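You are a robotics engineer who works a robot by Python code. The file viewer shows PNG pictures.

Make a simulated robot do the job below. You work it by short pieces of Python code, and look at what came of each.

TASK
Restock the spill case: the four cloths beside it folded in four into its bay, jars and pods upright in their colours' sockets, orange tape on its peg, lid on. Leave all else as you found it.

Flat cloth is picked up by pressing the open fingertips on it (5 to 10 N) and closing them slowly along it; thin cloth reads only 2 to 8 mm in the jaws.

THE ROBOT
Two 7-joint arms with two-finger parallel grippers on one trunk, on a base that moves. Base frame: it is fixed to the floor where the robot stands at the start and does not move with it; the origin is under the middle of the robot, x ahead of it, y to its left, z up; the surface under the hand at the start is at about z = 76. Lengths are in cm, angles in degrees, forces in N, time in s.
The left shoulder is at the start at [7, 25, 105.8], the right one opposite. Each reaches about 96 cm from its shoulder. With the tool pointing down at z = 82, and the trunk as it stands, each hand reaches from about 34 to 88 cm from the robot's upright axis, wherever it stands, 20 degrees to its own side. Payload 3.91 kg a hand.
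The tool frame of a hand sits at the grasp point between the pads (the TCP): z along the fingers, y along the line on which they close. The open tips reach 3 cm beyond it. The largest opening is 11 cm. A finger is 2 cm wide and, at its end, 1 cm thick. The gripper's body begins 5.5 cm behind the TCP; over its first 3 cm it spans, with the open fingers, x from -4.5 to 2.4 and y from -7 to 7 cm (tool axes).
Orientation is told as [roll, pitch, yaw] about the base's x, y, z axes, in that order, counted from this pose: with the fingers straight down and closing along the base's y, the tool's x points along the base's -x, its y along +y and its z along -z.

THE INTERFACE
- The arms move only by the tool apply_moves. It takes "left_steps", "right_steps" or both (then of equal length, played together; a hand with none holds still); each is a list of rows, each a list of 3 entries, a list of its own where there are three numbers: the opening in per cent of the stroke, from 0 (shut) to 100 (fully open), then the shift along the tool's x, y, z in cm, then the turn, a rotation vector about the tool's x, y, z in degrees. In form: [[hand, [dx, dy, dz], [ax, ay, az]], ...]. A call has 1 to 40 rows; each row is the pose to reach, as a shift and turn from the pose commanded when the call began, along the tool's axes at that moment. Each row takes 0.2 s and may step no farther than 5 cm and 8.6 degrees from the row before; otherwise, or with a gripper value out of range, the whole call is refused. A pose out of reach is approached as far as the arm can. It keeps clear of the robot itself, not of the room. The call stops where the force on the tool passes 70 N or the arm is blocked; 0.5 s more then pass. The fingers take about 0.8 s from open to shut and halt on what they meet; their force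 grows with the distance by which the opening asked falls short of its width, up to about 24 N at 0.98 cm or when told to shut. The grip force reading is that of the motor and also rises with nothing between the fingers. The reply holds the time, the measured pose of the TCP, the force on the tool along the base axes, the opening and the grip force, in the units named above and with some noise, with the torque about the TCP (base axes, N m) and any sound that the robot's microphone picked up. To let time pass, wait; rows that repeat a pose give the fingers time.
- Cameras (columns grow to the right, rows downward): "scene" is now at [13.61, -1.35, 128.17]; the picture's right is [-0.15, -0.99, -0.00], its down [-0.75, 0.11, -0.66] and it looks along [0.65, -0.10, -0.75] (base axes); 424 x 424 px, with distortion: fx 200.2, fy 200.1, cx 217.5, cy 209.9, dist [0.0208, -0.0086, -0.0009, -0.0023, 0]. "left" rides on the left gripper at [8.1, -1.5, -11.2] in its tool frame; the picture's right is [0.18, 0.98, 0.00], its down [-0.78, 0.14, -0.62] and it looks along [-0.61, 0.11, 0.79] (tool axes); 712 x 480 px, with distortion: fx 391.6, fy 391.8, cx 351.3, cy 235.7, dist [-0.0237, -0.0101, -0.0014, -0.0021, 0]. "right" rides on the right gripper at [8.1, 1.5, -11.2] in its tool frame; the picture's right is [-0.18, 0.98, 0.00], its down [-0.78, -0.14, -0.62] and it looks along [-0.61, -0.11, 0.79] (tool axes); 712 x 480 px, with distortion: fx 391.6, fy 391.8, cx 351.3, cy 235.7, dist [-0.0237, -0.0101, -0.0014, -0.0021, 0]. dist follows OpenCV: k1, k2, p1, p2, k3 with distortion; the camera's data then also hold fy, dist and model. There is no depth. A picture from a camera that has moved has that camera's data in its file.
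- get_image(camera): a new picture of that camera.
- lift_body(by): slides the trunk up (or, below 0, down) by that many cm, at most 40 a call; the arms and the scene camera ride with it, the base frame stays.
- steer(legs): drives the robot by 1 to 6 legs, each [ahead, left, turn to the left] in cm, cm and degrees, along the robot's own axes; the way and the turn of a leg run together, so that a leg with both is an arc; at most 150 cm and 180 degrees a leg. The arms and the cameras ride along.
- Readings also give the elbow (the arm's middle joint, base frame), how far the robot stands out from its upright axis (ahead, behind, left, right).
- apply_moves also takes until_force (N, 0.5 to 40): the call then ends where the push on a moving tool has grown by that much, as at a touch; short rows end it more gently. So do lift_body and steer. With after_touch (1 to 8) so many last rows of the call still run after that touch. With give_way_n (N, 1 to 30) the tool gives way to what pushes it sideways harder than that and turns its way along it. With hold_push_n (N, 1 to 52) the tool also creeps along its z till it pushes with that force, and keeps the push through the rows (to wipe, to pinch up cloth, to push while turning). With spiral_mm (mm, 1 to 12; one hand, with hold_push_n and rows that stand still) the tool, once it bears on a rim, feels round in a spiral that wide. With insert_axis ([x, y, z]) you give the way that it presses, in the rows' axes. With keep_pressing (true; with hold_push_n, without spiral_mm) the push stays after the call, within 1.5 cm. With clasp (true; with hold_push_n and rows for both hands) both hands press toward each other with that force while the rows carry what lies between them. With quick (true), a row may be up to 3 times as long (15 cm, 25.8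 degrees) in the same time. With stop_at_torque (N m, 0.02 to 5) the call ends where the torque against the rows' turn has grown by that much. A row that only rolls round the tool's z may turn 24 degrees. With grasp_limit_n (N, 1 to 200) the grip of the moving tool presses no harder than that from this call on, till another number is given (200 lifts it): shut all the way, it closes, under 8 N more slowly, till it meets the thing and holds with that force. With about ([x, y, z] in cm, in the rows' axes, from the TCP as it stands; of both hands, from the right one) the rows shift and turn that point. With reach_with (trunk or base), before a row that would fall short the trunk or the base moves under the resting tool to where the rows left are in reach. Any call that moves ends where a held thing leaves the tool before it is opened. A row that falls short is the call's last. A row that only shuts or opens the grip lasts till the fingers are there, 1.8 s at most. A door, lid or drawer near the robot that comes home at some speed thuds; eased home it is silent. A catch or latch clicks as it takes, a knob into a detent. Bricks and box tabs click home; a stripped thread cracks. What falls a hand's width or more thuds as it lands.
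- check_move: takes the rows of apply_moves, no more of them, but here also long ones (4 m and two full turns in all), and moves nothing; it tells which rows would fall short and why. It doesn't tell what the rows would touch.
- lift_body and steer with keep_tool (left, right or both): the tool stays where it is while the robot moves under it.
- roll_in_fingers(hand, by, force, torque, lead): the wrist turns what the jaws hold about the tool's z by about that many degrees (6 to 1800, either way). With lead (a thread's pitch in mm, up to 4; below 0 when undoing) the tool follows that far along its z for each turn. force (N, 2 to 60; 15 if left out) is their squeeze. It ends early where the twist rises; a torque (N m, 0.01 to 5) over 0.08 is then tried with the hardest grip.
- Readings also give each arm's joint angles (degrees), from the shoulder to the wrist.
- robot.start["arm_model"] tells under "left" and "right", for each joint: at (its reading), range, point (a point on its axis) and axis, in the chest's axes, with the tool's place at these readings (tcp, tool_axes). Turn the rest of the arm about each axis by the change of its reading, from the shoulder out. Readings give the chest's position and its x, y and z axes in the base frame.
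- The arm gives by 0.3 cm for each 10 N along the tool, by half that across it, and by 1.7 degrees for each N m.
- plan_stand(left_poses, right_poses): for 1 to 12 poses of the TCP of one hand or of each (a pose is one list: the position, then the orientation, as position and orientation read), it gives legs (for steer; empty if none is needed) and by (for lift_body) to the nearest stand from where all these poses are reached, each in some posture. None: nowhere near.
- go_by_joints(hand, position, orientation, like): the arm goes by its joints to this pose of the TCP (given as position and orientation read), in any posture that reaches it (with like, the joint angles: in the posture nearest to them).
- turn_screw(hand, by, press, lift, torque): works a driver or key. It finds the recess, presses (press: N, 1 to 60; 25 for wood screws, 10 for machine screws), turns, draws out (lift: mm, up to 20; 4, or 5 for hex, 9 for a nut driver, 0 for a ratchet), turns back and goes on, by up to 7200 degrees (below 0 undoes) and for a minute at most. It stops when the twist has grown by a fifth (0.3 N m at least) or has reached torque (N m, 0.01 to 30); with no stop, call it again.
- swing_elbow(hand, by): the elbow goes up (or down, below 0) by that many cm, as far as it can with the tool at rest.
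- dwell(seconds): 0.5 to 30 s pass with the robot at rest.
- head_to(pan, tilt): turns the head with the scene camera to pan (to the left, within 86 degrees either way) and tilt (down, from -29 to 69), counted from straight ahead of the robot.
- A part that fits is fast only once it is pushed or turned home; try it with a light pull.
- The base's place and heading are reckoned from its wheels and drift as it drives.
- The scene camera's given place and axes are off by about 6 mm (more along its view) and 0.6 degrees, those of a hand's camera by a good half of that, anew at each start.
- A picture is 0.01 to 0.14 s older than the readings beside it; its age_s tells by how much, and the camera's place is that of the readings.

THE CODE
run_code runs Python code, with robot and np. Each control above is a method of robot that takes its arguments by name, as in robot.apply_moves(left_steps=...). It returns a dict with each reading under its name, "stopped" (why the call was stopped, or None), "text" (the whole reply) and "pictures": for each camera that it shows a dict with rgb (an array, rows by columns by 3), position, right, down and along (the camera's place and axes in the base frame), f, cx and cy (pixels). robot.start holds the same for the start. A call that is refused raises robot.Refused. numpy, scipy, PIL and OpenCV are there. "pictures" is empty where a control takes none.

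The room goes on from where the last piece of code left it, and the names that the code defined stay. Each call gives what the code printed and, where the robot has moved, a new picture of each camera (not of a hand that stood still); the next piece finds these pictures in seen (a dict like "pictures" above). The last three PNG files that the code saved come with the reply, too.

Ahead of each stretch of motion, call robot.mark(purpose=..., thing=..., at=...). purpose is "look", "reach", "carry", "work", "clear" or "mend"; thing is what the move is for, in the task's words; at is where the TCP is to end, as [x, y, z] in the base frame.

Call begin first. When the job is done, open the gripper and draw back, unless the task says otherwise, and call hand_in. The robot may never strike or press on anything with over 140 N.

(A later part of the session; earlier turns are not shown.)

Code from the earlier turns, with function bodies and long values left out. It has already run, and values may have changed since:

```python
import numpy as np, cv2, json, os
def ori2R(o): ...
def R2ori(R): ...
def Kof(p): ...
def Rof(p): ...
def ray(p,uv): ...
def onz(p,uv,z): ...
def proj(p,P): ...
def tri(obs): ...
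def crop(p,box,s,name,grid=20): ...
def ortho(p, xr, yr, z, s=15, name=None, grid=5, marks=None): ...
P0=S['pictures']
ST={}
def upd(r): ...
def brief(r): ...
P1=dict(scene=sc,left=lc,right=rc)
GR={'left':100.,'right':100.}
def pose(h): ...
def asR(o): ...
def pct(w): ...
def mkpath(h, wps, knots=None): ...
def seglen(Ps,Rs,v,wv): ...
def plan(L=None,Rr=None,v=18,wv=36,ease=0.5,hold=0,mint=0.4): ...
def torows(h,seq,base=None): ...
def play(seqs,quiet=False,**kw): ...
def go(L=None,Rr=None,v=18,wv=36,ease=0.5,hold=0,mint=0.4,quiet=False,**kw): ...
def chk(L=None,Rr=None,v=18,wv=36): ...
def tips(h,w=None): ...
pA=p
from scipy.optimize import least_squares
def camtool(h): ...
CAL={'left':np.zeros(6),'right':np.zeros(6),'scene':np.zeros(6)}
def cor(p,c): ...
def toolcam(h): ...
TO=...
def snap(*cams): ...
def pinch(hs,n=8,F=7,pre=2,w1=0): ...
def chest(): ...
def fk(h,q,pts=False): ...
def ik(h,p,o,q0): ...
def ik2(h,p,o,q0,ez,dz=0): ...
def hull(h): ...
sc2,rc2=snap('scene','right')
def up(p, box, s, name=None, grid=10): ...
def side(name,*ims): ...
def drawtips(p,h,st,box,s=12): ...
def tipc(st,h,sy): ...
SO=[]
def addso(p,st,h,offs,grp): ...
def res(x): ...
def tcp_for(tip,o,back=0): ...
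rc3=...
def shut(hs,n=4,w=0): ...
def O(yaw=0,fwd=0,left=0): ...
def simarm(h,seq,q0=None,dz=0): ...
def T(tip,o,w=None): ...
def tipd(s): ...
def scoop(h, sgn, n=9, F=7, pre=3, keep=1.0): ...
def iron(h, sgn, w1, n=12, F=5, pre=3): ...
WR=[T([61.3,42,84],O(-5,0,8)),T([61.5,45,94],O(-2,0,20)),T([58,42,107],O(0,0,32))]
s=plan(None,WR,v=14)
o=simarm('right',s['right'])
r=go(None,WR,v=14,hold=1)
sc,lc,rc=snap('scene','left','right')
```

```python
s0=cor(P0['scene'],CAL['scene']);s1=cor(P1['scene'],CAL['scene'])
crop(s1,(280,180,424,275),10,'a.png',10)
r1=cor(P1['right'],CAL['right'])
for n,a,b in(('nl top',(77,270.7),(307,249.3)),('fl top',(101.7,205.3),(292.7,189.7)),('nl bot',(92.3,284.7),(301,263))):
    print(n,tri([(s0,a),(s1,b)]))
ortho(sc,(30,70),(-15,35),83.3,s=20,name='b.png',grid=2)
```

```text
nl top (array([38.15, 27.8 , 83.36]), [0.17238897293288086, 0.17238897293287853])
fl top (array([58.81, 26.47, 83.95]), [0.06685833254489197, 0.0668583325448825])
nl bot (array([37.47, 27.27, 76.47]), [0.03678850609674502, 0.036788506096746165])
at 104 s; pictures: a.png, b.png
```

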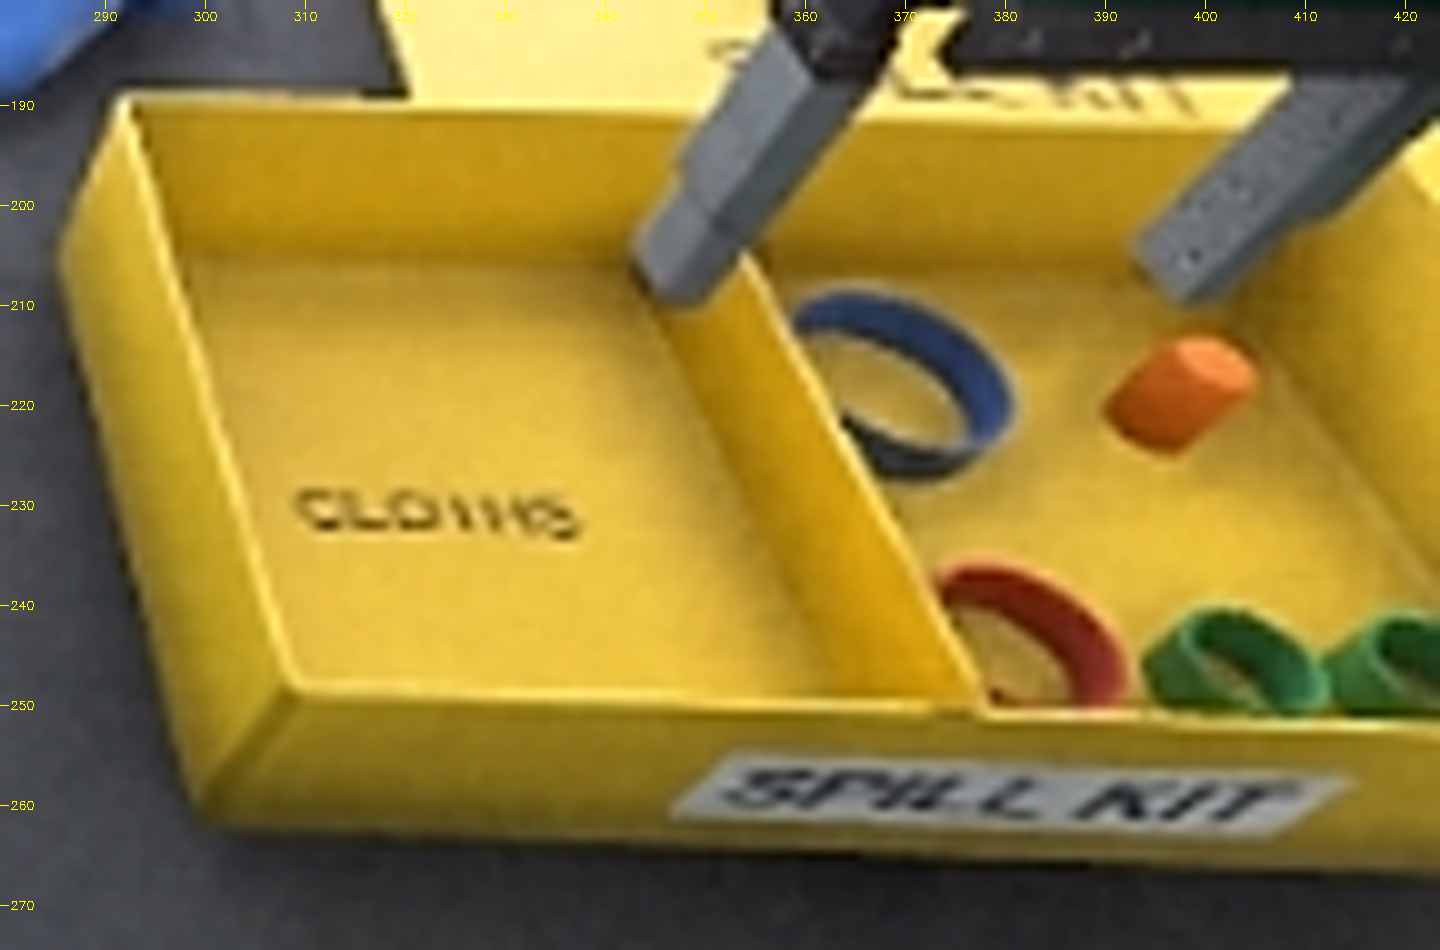

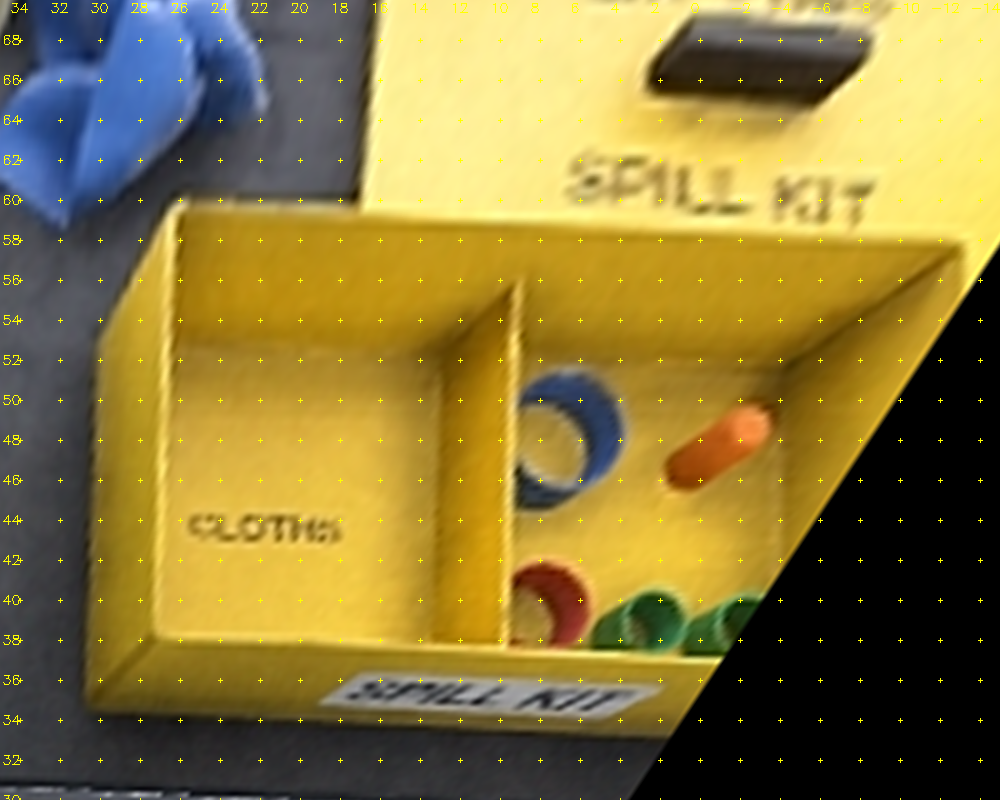

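```python
oy=-2.5
W1=[T([55,35,112],O(0,0,34)),T([49,16,112.5],O(oy,0,34)),T([48.3,10.8,107],O(oy,0,32))]
s=plan(None,W1,v=16);r=chk(None,W1)
o=simarm('right',s['right']);print(o[-1],min(x[1][2] for x in o))
if 'every row' in r['text']:
    robot.mark(purpose='carry',thing='the cream cloth into the bay',at=[48.5,12,82])
    r=go(None,W1,v=16,ease=0.8,hold=1)
    sc,rc=snap('scene','right');crop(sc,(280,80,424,280),5,'a.png',10)
    ortho(rc,(34,64),(2,32),79,s=28,name='b.png',grid=2)
```

```text
rows 13 every row is in reach
(array([  93.4 ,   75.93,  -63.25,   97.91,  125.64, -103.66,   37.18]), array([ 18.02, -11.72, 107.24]), np.float64(4.0351070721557915e-14)) 107.2440053886655
t 110.4 stop=None
 l p[53.99, 75.9, 94.01] o[0.1, -0.1, 0.1] F[0.3, -0.1, -0.3] w7.90 gf0.0 j[86.7, 51.1, -74.4, 111.1, 92.4, -102.8, 60.4]
 r p[48.3, 9.16, 109.33] o[32.3, 1.1, -1.7] F[-0.2, 0.1, 0.0] w0.32 gf23.9 j[92.8, 76.5, -62.9, 98.8, 125.9, -103.0, 36.9]
 right joints allow a turn about the tool's z of: [130.0, -210.0]
at 111 s; pictures: scene, right, a.png, b.png
```

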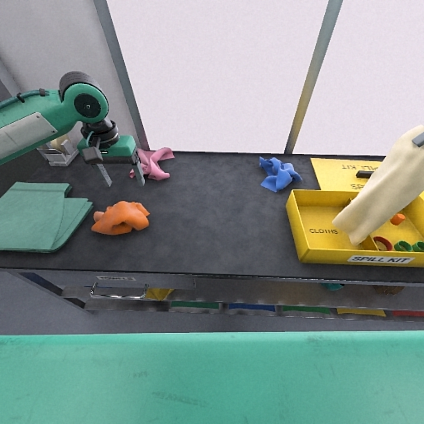

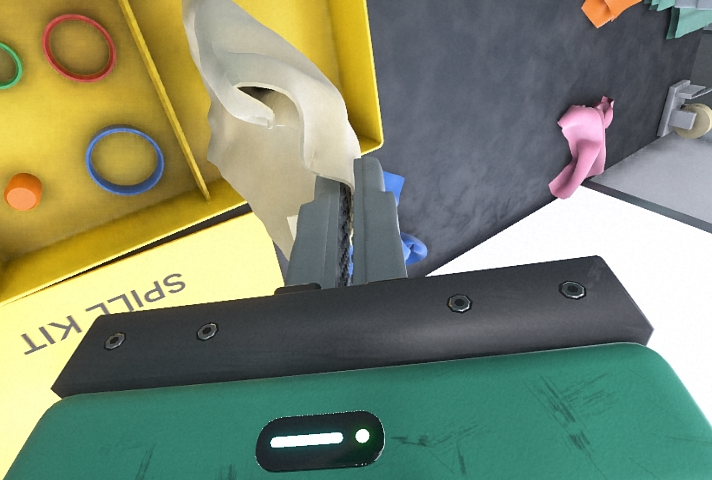

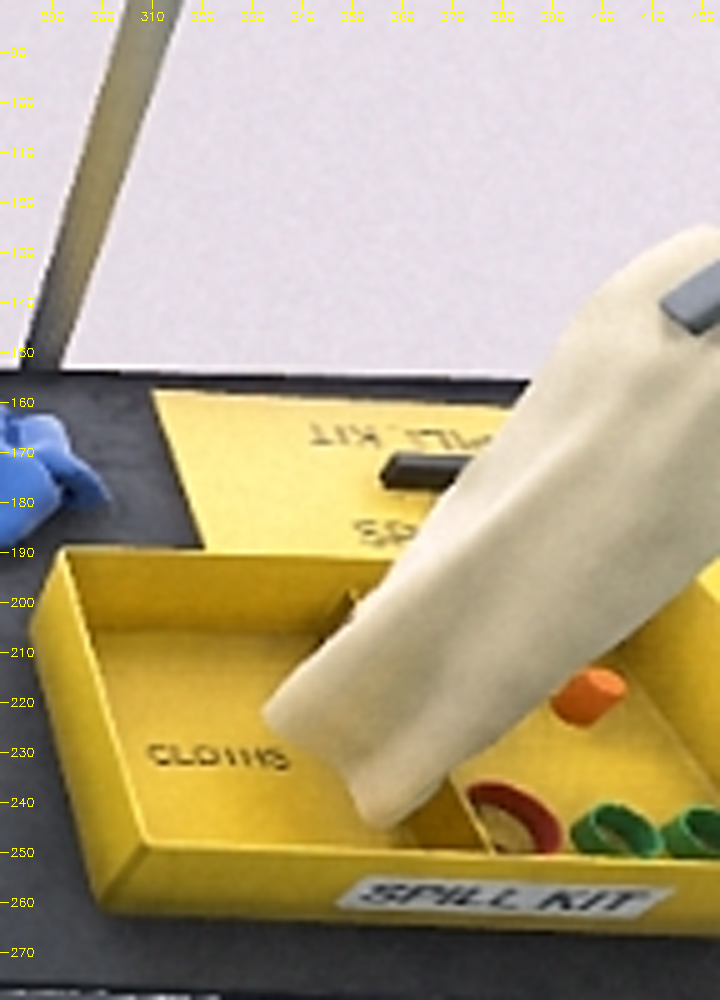

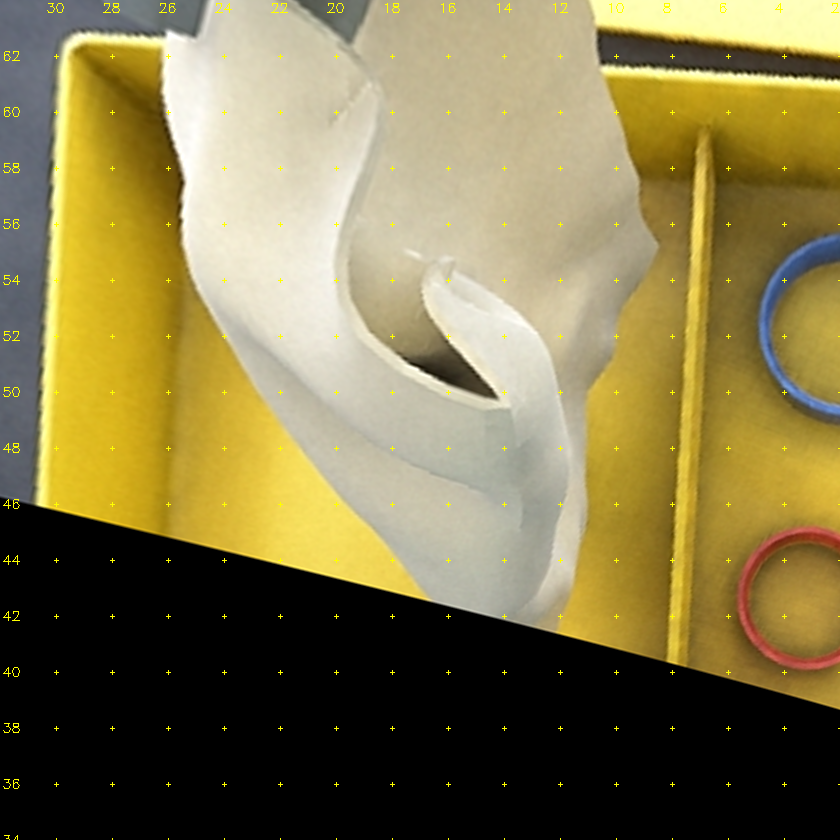

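```python
print(onz(sc,[(332,223),(356,244)],80))
W2=[T([48.8,11.3,103.5],O(oy,0,30)),T([49.1,15,99.5],O(oy,0,26)),T([49.4,21,93.8],O(oy,0,20)),T([49.6,26.3,88.8],O(oy,0,15))]
r=go(None,W2,v=11)
sc,rc=snap('scene','right');crop(sc,(280,130,424,280),7,'a.png',10)
ortho(rc,(34,64),(2,32),77,s=28,name='b.png',grid=2)
```

```text
[[48.59 15.96 80.  ]
 [41.35 11.99 80.  ]]
t 115.1 stop=None
 l p[53.99, 75.95, 93.99] o[0.1, -0.1, 0.1] F[0.4, -0.2, -0.3] w7.90 gf0.0 j[87.1, 51.1, -74.6, 111.0, 92.8, -102.8, 60.4]
 r p[49.78, 25.46, 91.7] o[15.2, 0.8, -2.8] F[0.2, 0.2, 0.1] w0.32 gf23.8 j[84.3, 62.5, -75.6, 117.9, 100.7, -86.9, 58.2]
 right joints allow a turn about the tool's z of: [110.0, -230.0]
at 115 s; pictures: scene, right, a.png, b.png
```

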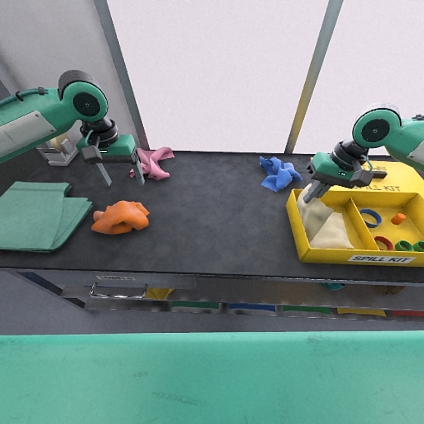

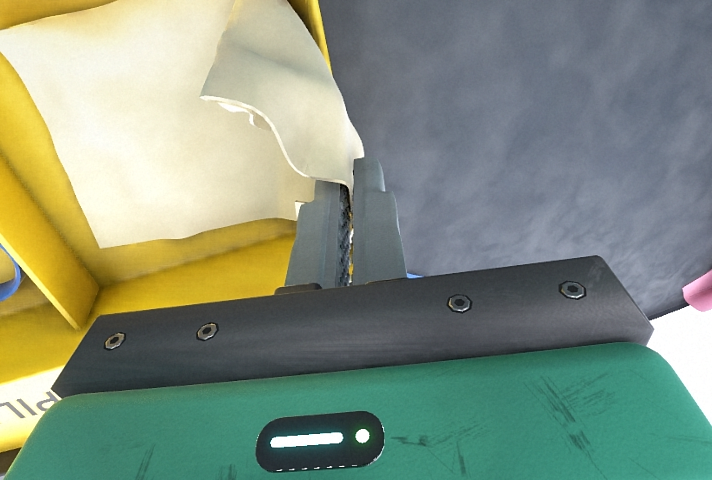

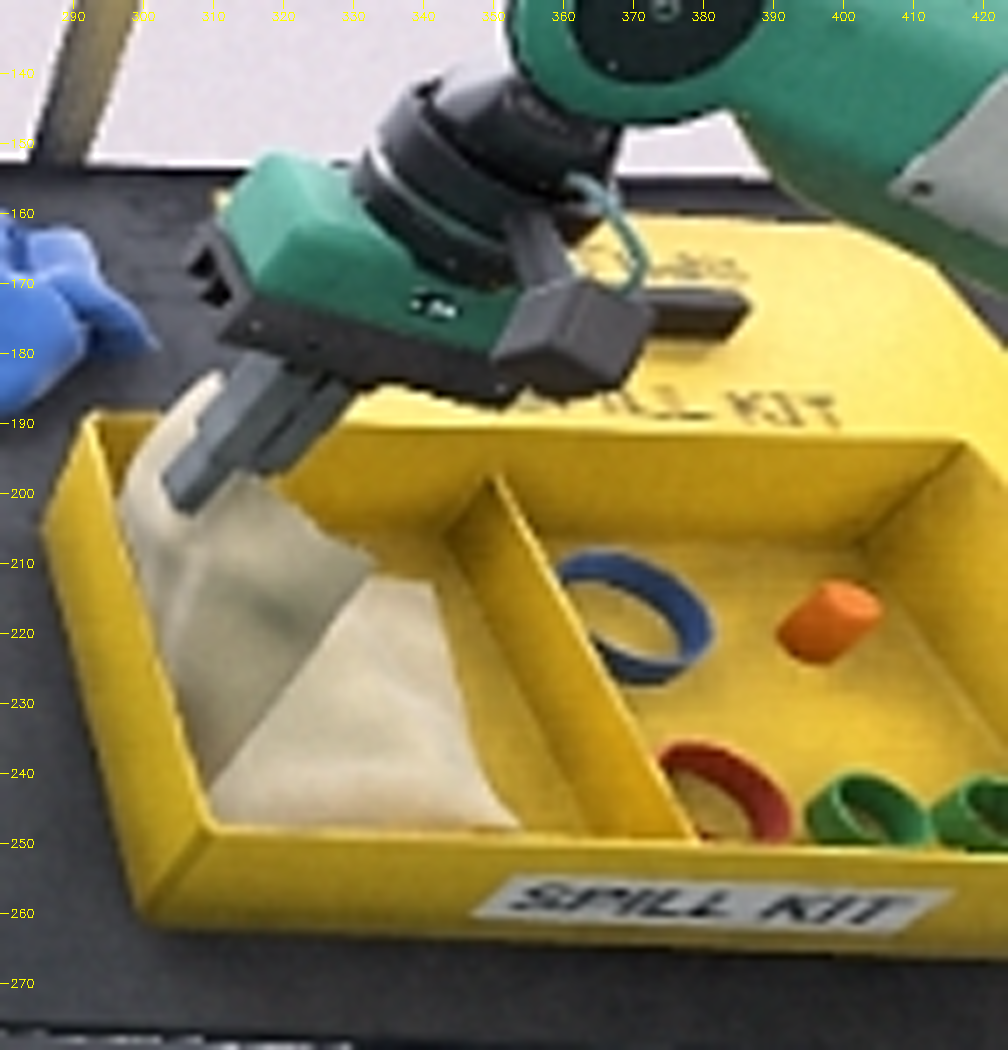

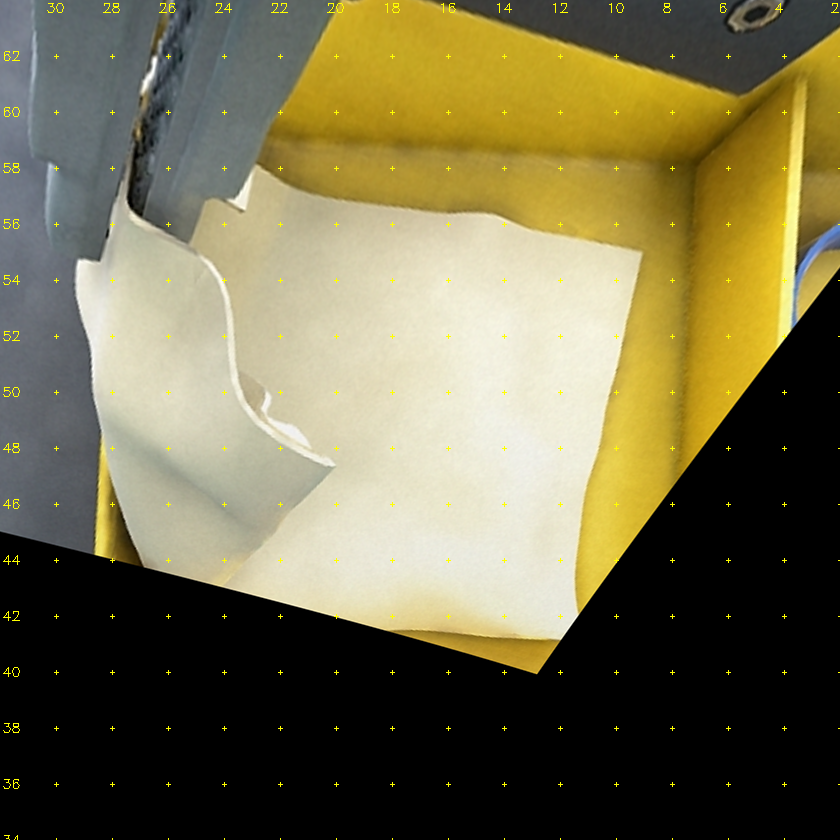

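```python
robot.mark(purpose='work',thing='second fold of the cream cloth in the bay',at=[48.5,11.8,82.5])
W3=[T([49.4,22.5,88],O(oy,0,15)),T([48.9,16.5,85.3],O(-4,0,17)),T([48.6,13.3,82],O(-5,0,19)),T([48.5,12.6,79.7],O(-5,0,20))]
r=go(None,W3,v=10)
sc,rc=snap('scene','right');crop(sc,(280,150,424,280),7,'a.png',10)
ortho(rc,(34,64),(2,32),78,s=28,name='b.png',grid=2)
```

```text
t 117.8 stop=None
 l p[53.99, 75.91, 94.0] o[0.1, -0.1, 0.1] F[0.2, 0.0, 0.0] w7.90 gf0.1 j[87.0, 51.1, -74.6, 111.0, 92.6, -102.7, 60.4]
 r p[48.46, 11.54, 82.57] o[19.7, 1.6, -4.4] F[0.0, 0.4, 0.0] w0.32 gf24.2 j[73.2, 79.3, -78.9, 111.4, 102.3, -75.9, 33.5]
 right joints allow a turn about the tool's z of: [140.0, -200.0]
at 118 s; pictures: scene, right, a.png, b.png
```

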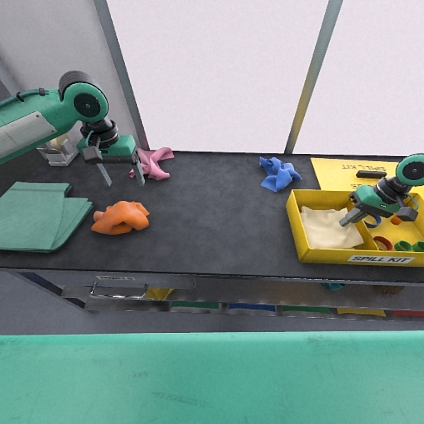

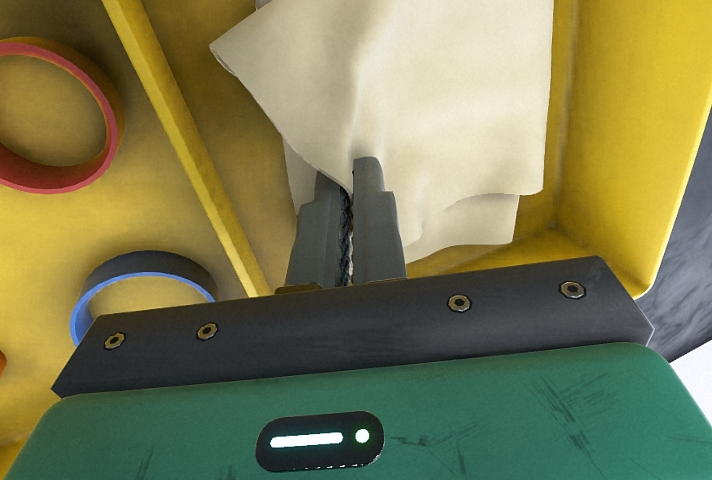

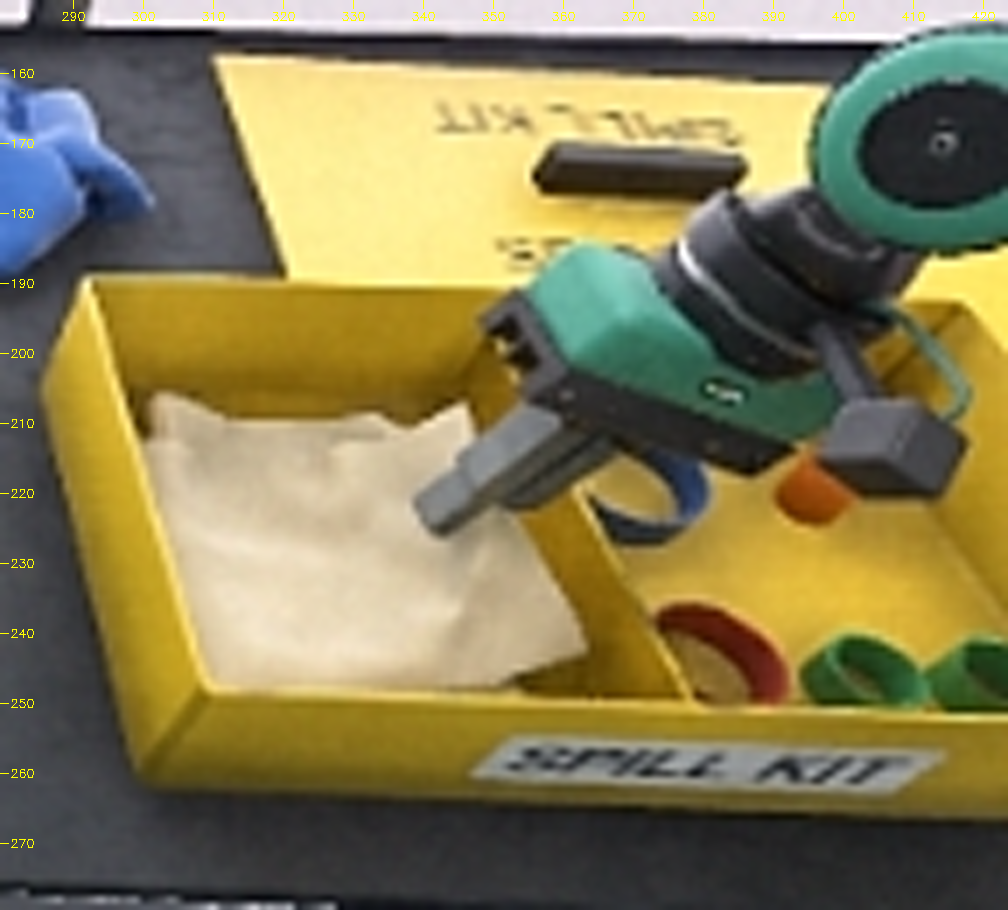

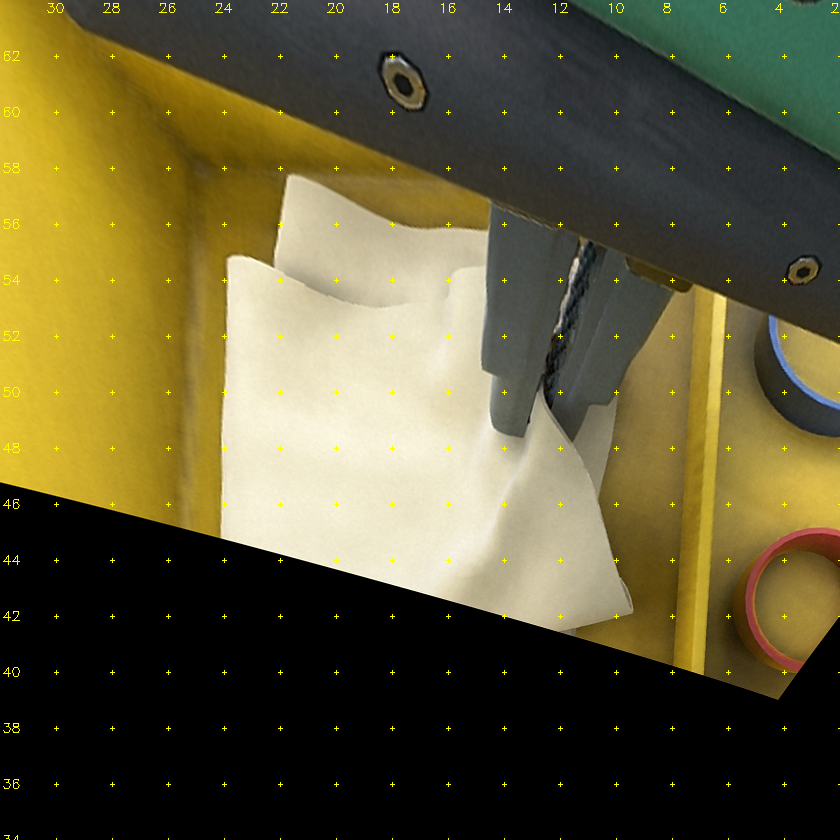

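```python
robot.mark(purpose='clear',thing='the cream cloth in the bay',at=[49,20,97])
r=go(None,[T([48.5,12.7,79.5],O(-5,0,20),2.4)],mint=0.4,ease=0.2,quiet=True)
r=go(None,[T([48.5,11.2,84],O(-5,0,18),3),T([49,14,91],O(0,0,10),4),T([50,22,95],O(10,10,5),5)],v=14)
sc,rc=snap('scene','right');crop(sc,(280,170,400,270),9,'a.png',10)
ortho(rc,(34,64),(2,32),78,s=28,name='b.png',grid=2)
```

```text
t 121.6 stop=None
 l p[53.97, 75.94, 94.0] o[0.1, -0.1, 0.1] F[0.6, -0.1, -0.1] w7.90 gf0.0 j[87.0, 51.1, -74.7, 111.1, 92.6, -102.7, 60.4]
 r p[49.54, 21.79, 97.93] o[3.1, -10.7, 9.6] F[-0.2, 0.1, -0.1] w4.93 gf0.0 j[90.5, 64.8, -72.1, 121.9, 94.1, -95.8, 47.1]
 right joints allow a turn about the tool's z of: [120.0, -210.0]
at 122 s; pictures: scene, right, a.png, b.png
```

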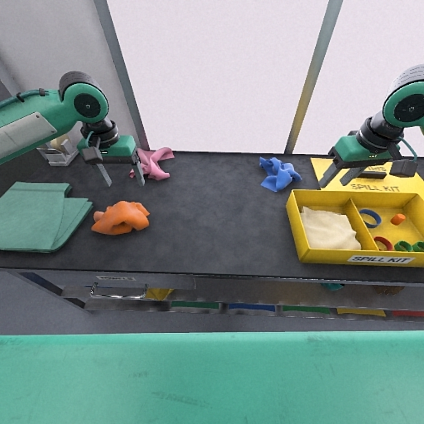

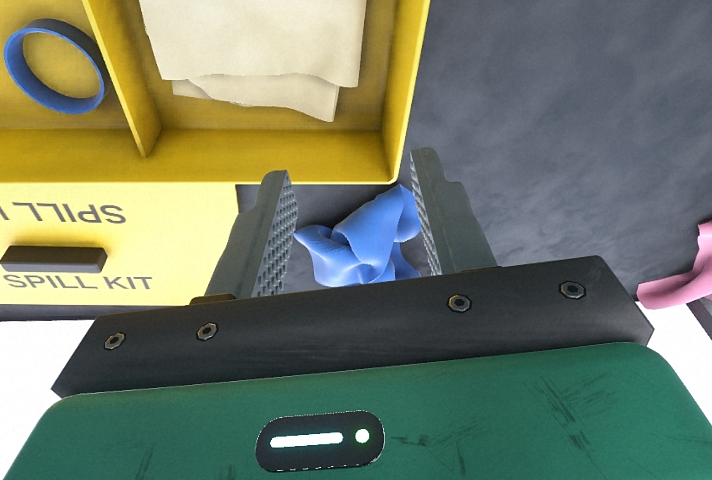

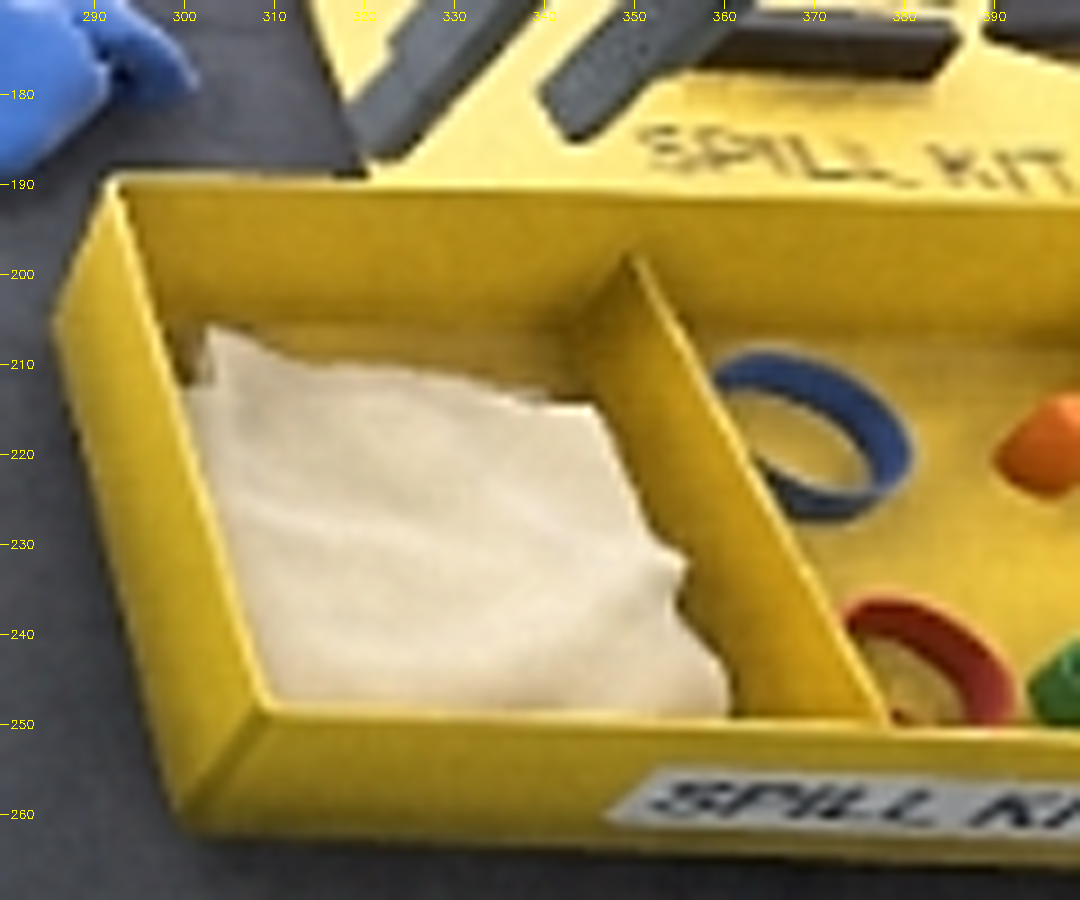

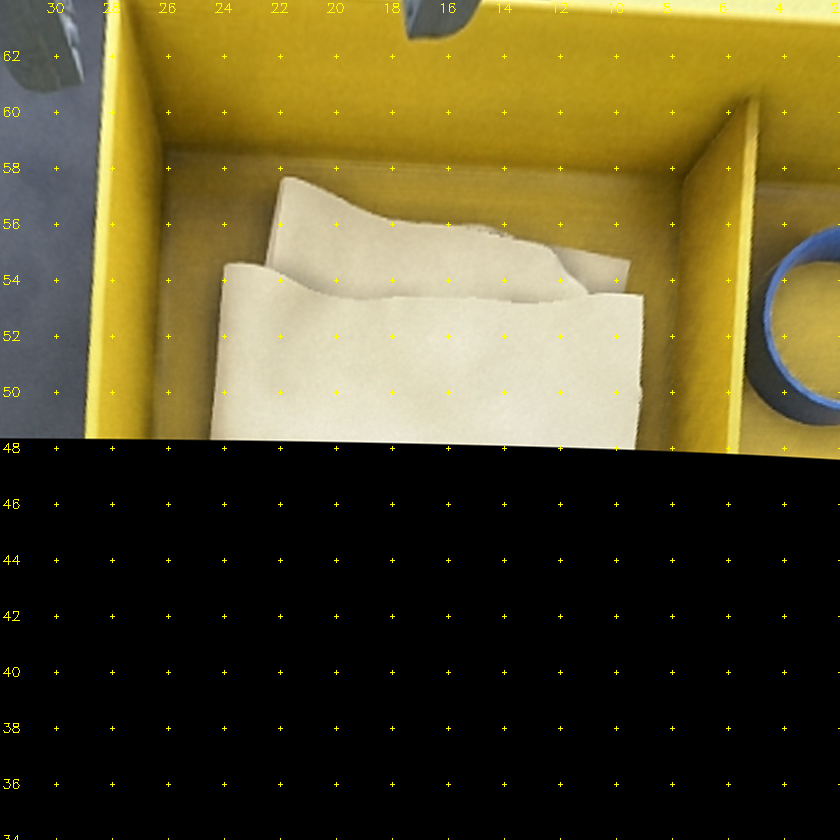

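```python
lc=snap('left')
up(lc,(305,0,605,180),4.5,'a.png',20)
crop(sc,(85,190,160,245),14,'b.png',10)
up(rc2,(430,70,560,175),8,'c.png',20)
```

```text
at 122 s; pictures: a.png, b.png, c.png
```

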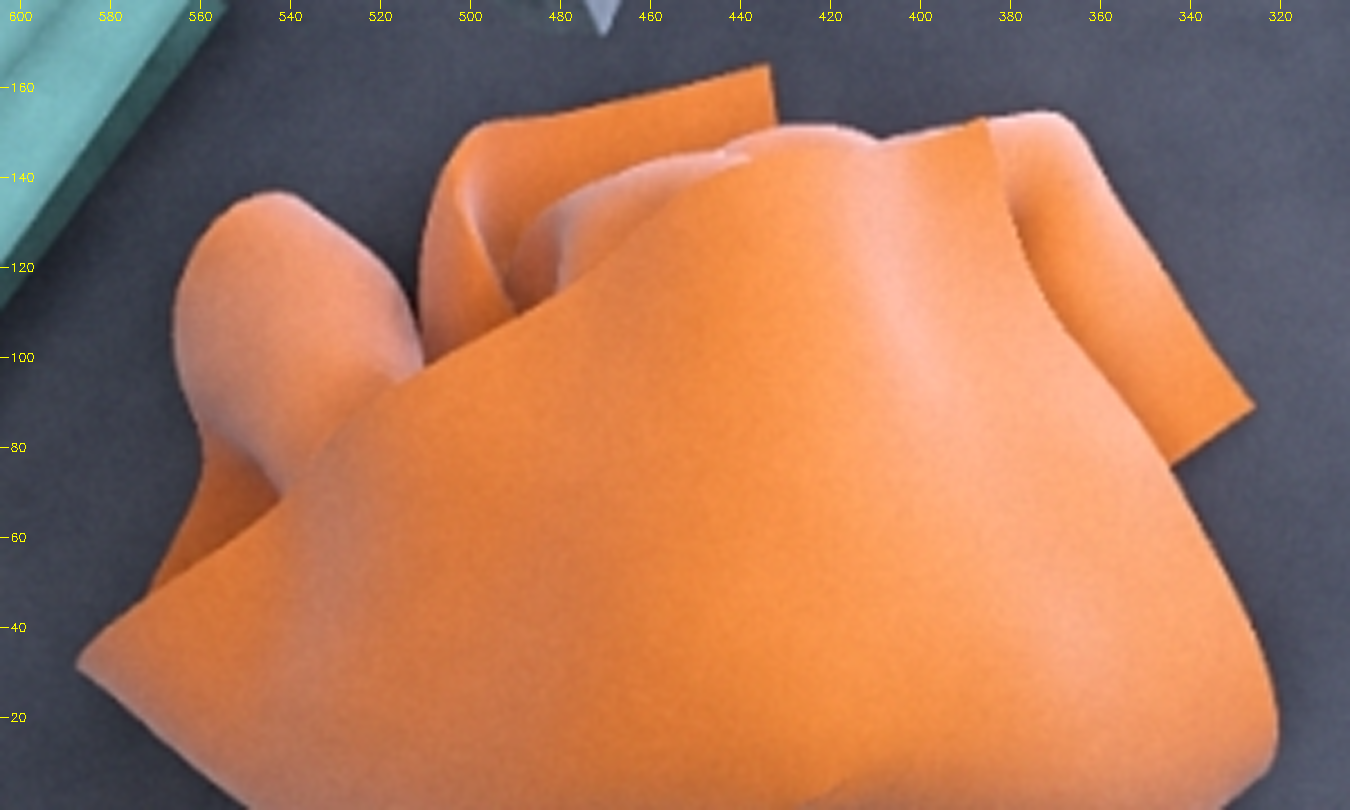

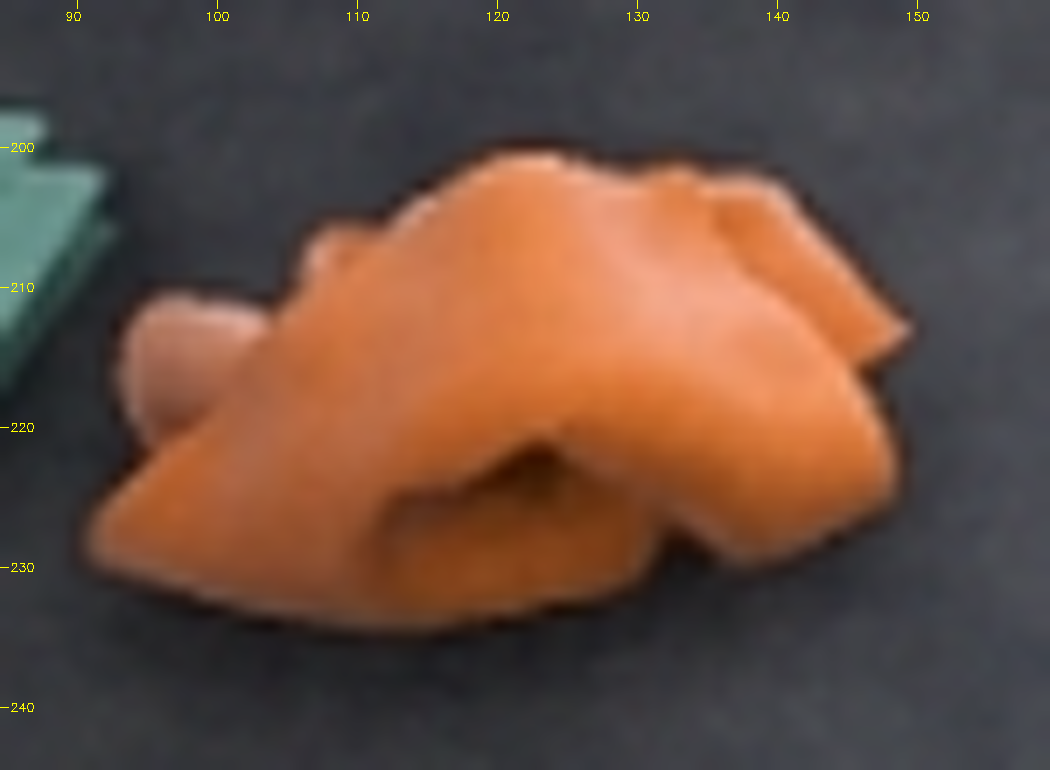

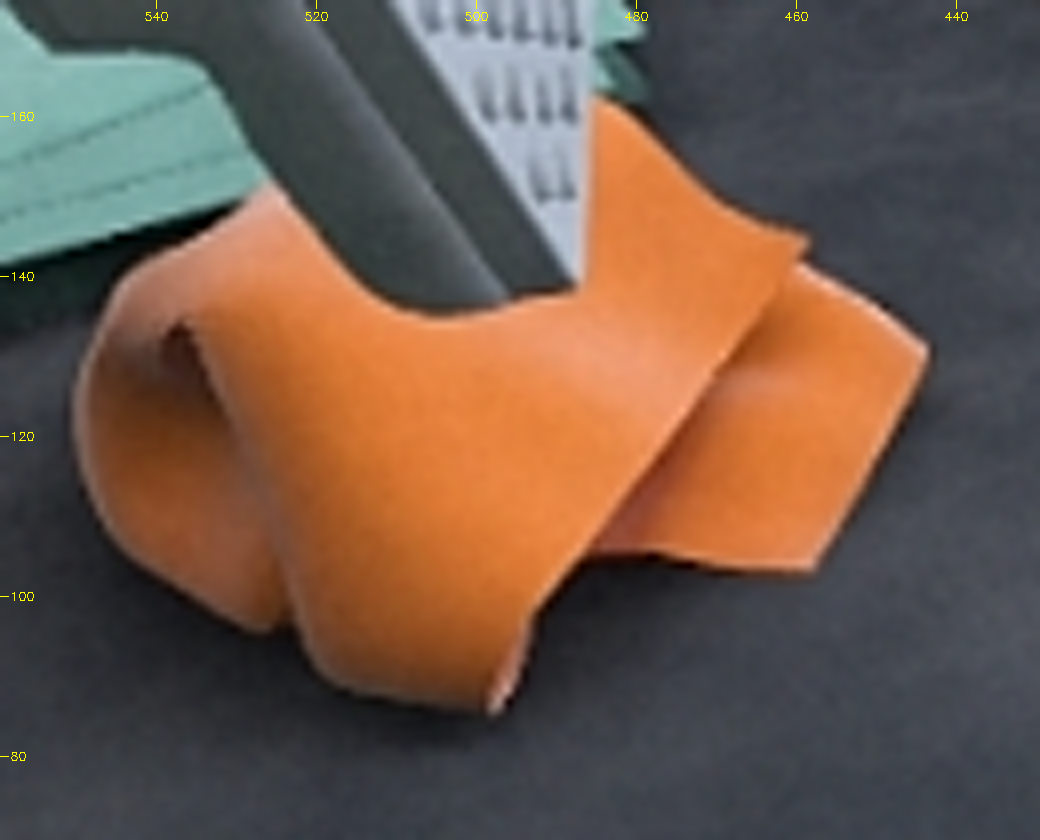

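```python
for n,a,b,c in(('K1',(385,153),(133.5,201.3),(458.5,145)),('K2',(325.3,89),(149.5,213),(457.5,103.5)),('K2far',(369,154),(139.5,202.3),(443.5,131)),('rfold',(320.5,14),(148.5,224),(497,86)),('left',(587.5,31.5),(90.7,228.5),None),('top',(423,151),(122,200.3),(484,162))):
    ob=[(lc,a),(sc,b)]+([(rc2,c)] if c else [])
    X,e=tri(ob);print(n,X,np.round(e,2))
print(onz(lc,(433.5,165),76.2))
```

```text
K1 [58.51 78.37 79.67] [0.35 0.4  0.72]
K2 [56.04 73.52 76.33] [0.43 0.29 0.67]
K2far [60.05 77.54 77.25] [0.44 0.28 0.66]
rfold [50.98 72.62 76.9 ] [0.16 0.21 0.32]
left [48.42 89.19 77.94] [0.13 0.13]
top [56.21 80.23 82.71] [0.09 0.43 0.48]
[60.06 83.17 76.2 ]
at 122 s; pictures: none, as the robot has not moved
```

```python
def rawof(p):
    return p['raw'] if 'raw' in p else p
TR=[] # tracks: list of (cam, rawpic, uv), optional known z
def trk(obs,z=None): TR.append(([(c,rawof(p),np.array(uv,float)) for c,p,uv in obs],z))
trk([('scene',sc2,(203.3,181.5)),('right',rc2,(404.7,167.7)),('right',rc3,(349.5,117))])
trk([('scene',sc2,(189,182.5)),('right',rc2,(344,135))])
trk([('scene',sc2,(172,184)),('right',rc2,(435.5,176.5))])
trk([('left',lc,(385,153)),('scene',sc,(133.5,201.3)),('right',rc2,(458.5,145))])
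trk([('left',lc,(325.3,89)),('scene',sc,(149.5,213)),('right',rc2,(457.5,103.5))])
trk([('left',lc,(369,154)),('scene',sc,(139.5,202.3)),('right',rc2,(443.5,131))])
trk([('left',lc,(587.5,31.5)),('scene',sc,(90.7,228.5))])
trk([('left',P1['left'],(330.5,169.7)),('left',pA,(395,146)),('scene',P1['scene'],(181.7,167))],76.0)
trk([('left',P1['left'],(357,227.7)),('scene',P1['scene'],(174,157.2))])
trk([('left',P1['left'],(520.7,145.7)),('scene',P1['scene'],(130.7,177.6))])
trk([('right',rc,(145.5,156.5)),('scene',sc,(349.7,198))])
trk([('right',rc,(173,93.5)),('scene',sc,(339.5,213.5))]) if False else None
up(rc,(130,60,430,200),4,'a.png',20)
def bres(x,ret=False):
    C={'left':x[0:6],'right':x[6:12],'scene':x[12:18]};off={'left':x[18:21],'right':x[21:24],'scene':np.zeros(3)}
    out=[]
    for h in('left','right'):
        q=cor(toolcam(h),C[h])
        for w,sx,sy,uv in TO[h]: out+=list((proj(q,[sx,sy*(w/2+.09),3])-uv)/0.7)
        out+=list(C[h][:3]/0.33)+list(C[h][3:]/0.4)+list(off[h]/.3)
    out+=list(C['scene'][:2]/.5)+[C['scene'][2]/.9]+list(C['scene'][3:]/.6)
    out.append((off['left'][2]-off['right'][2]-.42)/.12)
    for p,X,uv,g in SO[:-1]:
        h='left' if g==0 else 'right'
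        out+=list((proj(cor(rawof(p) if 'raw' in p else p,C['scene']),X+off[h])-uv)/(0.7 if g!=1 else 1.5))
    E=[]
    for obs,z in TR:
        ob=[]
        for c,p,uv in obs:
            q=cor(p,C[c]);q['position']=q['position']+off[c];ob.append((q,uv))
        X,e=tri(ob);E.append((X,np.round(e,2)))
        for (q,uv),(c,_,_) in zip(ob,obs): out+=list((proj(q,X)-uv)/(0.6 if c=='scene' else 2.2))
        if z: out.append((X[2]-off['left'][2]-z)/.25)
    return E if ret else out
f=least_squares(bres,np.r_[CAL['left'],CAL['right'],CAL['scene'],np.zeros(6)])
print(f.x.reshape(4,6),f.cost)
for e in bres(f.x,True): print(e)
```

```text
[[-0.52  0.08  0.4  -0.18 -0.46 -0.38]
 [-0.1   0.23 -0.21  0.46  0.2  -0.45]
 [ 0.04  0.08 -1.05  0.28  0.45  0.16]
 [ 0.29 -0.03  0.18 -0.17  0.   -0.24]] 15.616797722928345
(array([55.89, 54.73, 90.18]), array([0.1 , 0.09, 0.11]))
(array([65.53, 60.4 , 81.38]), array([0.08, 0.08]))
(array([57.05, 64.01, 88.35]), array([0., 0.]))
(array([58.67, 78.47, 79.4 ]), array([0.03, 0.12, 0.11]))
(array([56.18, 73.57, 76.07]), array([0.08, 0.02, 0.1 ]))
(array([60.21, 77.62, 76.99]), array([0.08, 0.05, 0.03]))
(array([48.77, 89.35, 77.87]), array([0.04, 0.04]))
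(array([81.04, 65.11, 76.01]), array([0.04, 0.02, 0.06]))
(array([88.64, 69.4 , 75.51]), array([0.01, 0.01]))
(array([74.91, 84.71, 75.57]), array([0.09, 0.09]))
(array([58.03,  6.89, 80.71]), array([0.04, 0.04]))
at 122 s; pictures: a.png
```

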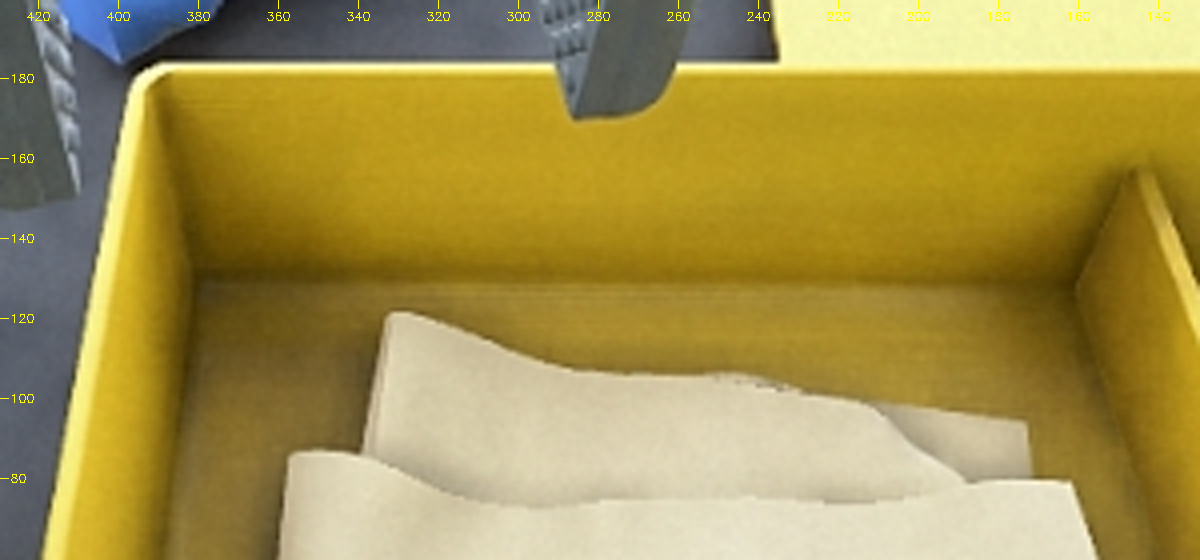

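```python
X=f.x;CAL={'left':X[0:6],'right':X[6:12],'scene':X[12:18]};OFF={'left':X[18:21].copy(),'right':X[21:24].copy(),'scene':np.zeros(3)}
def pose(h): return np.array(ST[h+'_position'],float)+OFF[h],ori2R(ST[h+'_orientation'])
def fix(c,raw,rgb=None):
    q=cor(raw,CAL[c]);q['position']=q['position']+OFF[c];q['raw']={k:v for k,v in raw.items() if k!='rgb'}
    if rgb is not None:q['rgb']=rgb
    return q
def snap(*cams):
    out=[]
    for c in cams:
        r=robot.get_image(camera=c); upd(r); q=fix(c,r['pictures'][c]); q['st']=dict(ST); out.append(q)
    return out[0] if len(out)==1 else out
ZT=76.05
def scoop(h,sgn,n=8,F=7,pre=3,keep=1.0):
    g=GR[h];w=g*.11
    rows=[[g,[0,0,0],[0,0,0]]]*pre
    for s in np.linspace(0,1,n+1)[1:]:
        ww=w*(1-s);gg=0 if s>.999 else pct(max(ww,0.95))
        rows.append([gg,[0,float(sgn*keep*(w-0.25)/2*s),0],[0,0,0]])
    rows.append(rows[-1]);GR[h]=0
    r=upd(robot.apply_moves(**{h+'_steps':rows},hold_push_n=F));brief(r);return r
def mk(purpose,thing,at): robot.mark(purpose=purpose,thing=thing,at=[round(float(v),1) for v in at])
def run(L=None,Rr=None,mark=None,minel=92,**kw):
    s=plan(L,Rr,kw.get('v',18),kw.get('wv',36));r=chk(L,Rr)
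    ok='every row' in r['text']
    for h in s:
        o=simarm(h,s[h]);ez=min(x[1][2] for x in o);print(h,'end q',o[-1][0].round(),'min elbow z %.1f'%ez)
        if ez<minel: ok=False
    if not ok: print('NOT RUN');return None
    if mark: mk(*mark)
    return go(L,Rr,**kw)
g=np.array([-.45,.89,0]);c=np.array([56.35,74.85,0])
WL=[T(c-1.8*g+[0,0,82.5],O(27,0,2),3.9)]
WR=[([50,38,99],[0,-40,60],5)]
r=run(WL,WR,('reach','corner of the orange cloth',[56.3,74.9,79]))
lc=snap('left');ortho(lc,(48,66),(66,84),76.2,s=44,name='a.png',grid=2,marks=list(tips('left')+1.8*g))
```

```text
rows 11 every row is in reach
left end q [ 81.  45. -80. 105.  84. -97.  86.] min elbow z 101.3
right end q [ 82.  56. -67. 127.  89. -66.  12.] min elbow z 103.5
t 124.1 stop=None
 l p[56.84, 73.16, 85.31] o[1.6, -0.8, 26.9] F[0.0, -0.1, -0.1] w4.00 gf0.1 j[79.8, 45.6, -78.8, 106.3, 83.2, -97.1, 86.9]
 r p[50.11, 37.98, 99.28] o[0.3, -40.2, 60.2] F[-0.7, -0.4, 0.3] w4.93 gf0.1 j[82.1, 55.9, -66.3, 127.6, 89.4, -66.6, 11.5]
 left joints allow a turn about the tool's z of: [250.0, -80.0] | right joints allow a turn about the tool's z of: [160.0, -180.0]
at 124 s; pictures: scene, right, left, a.png
```

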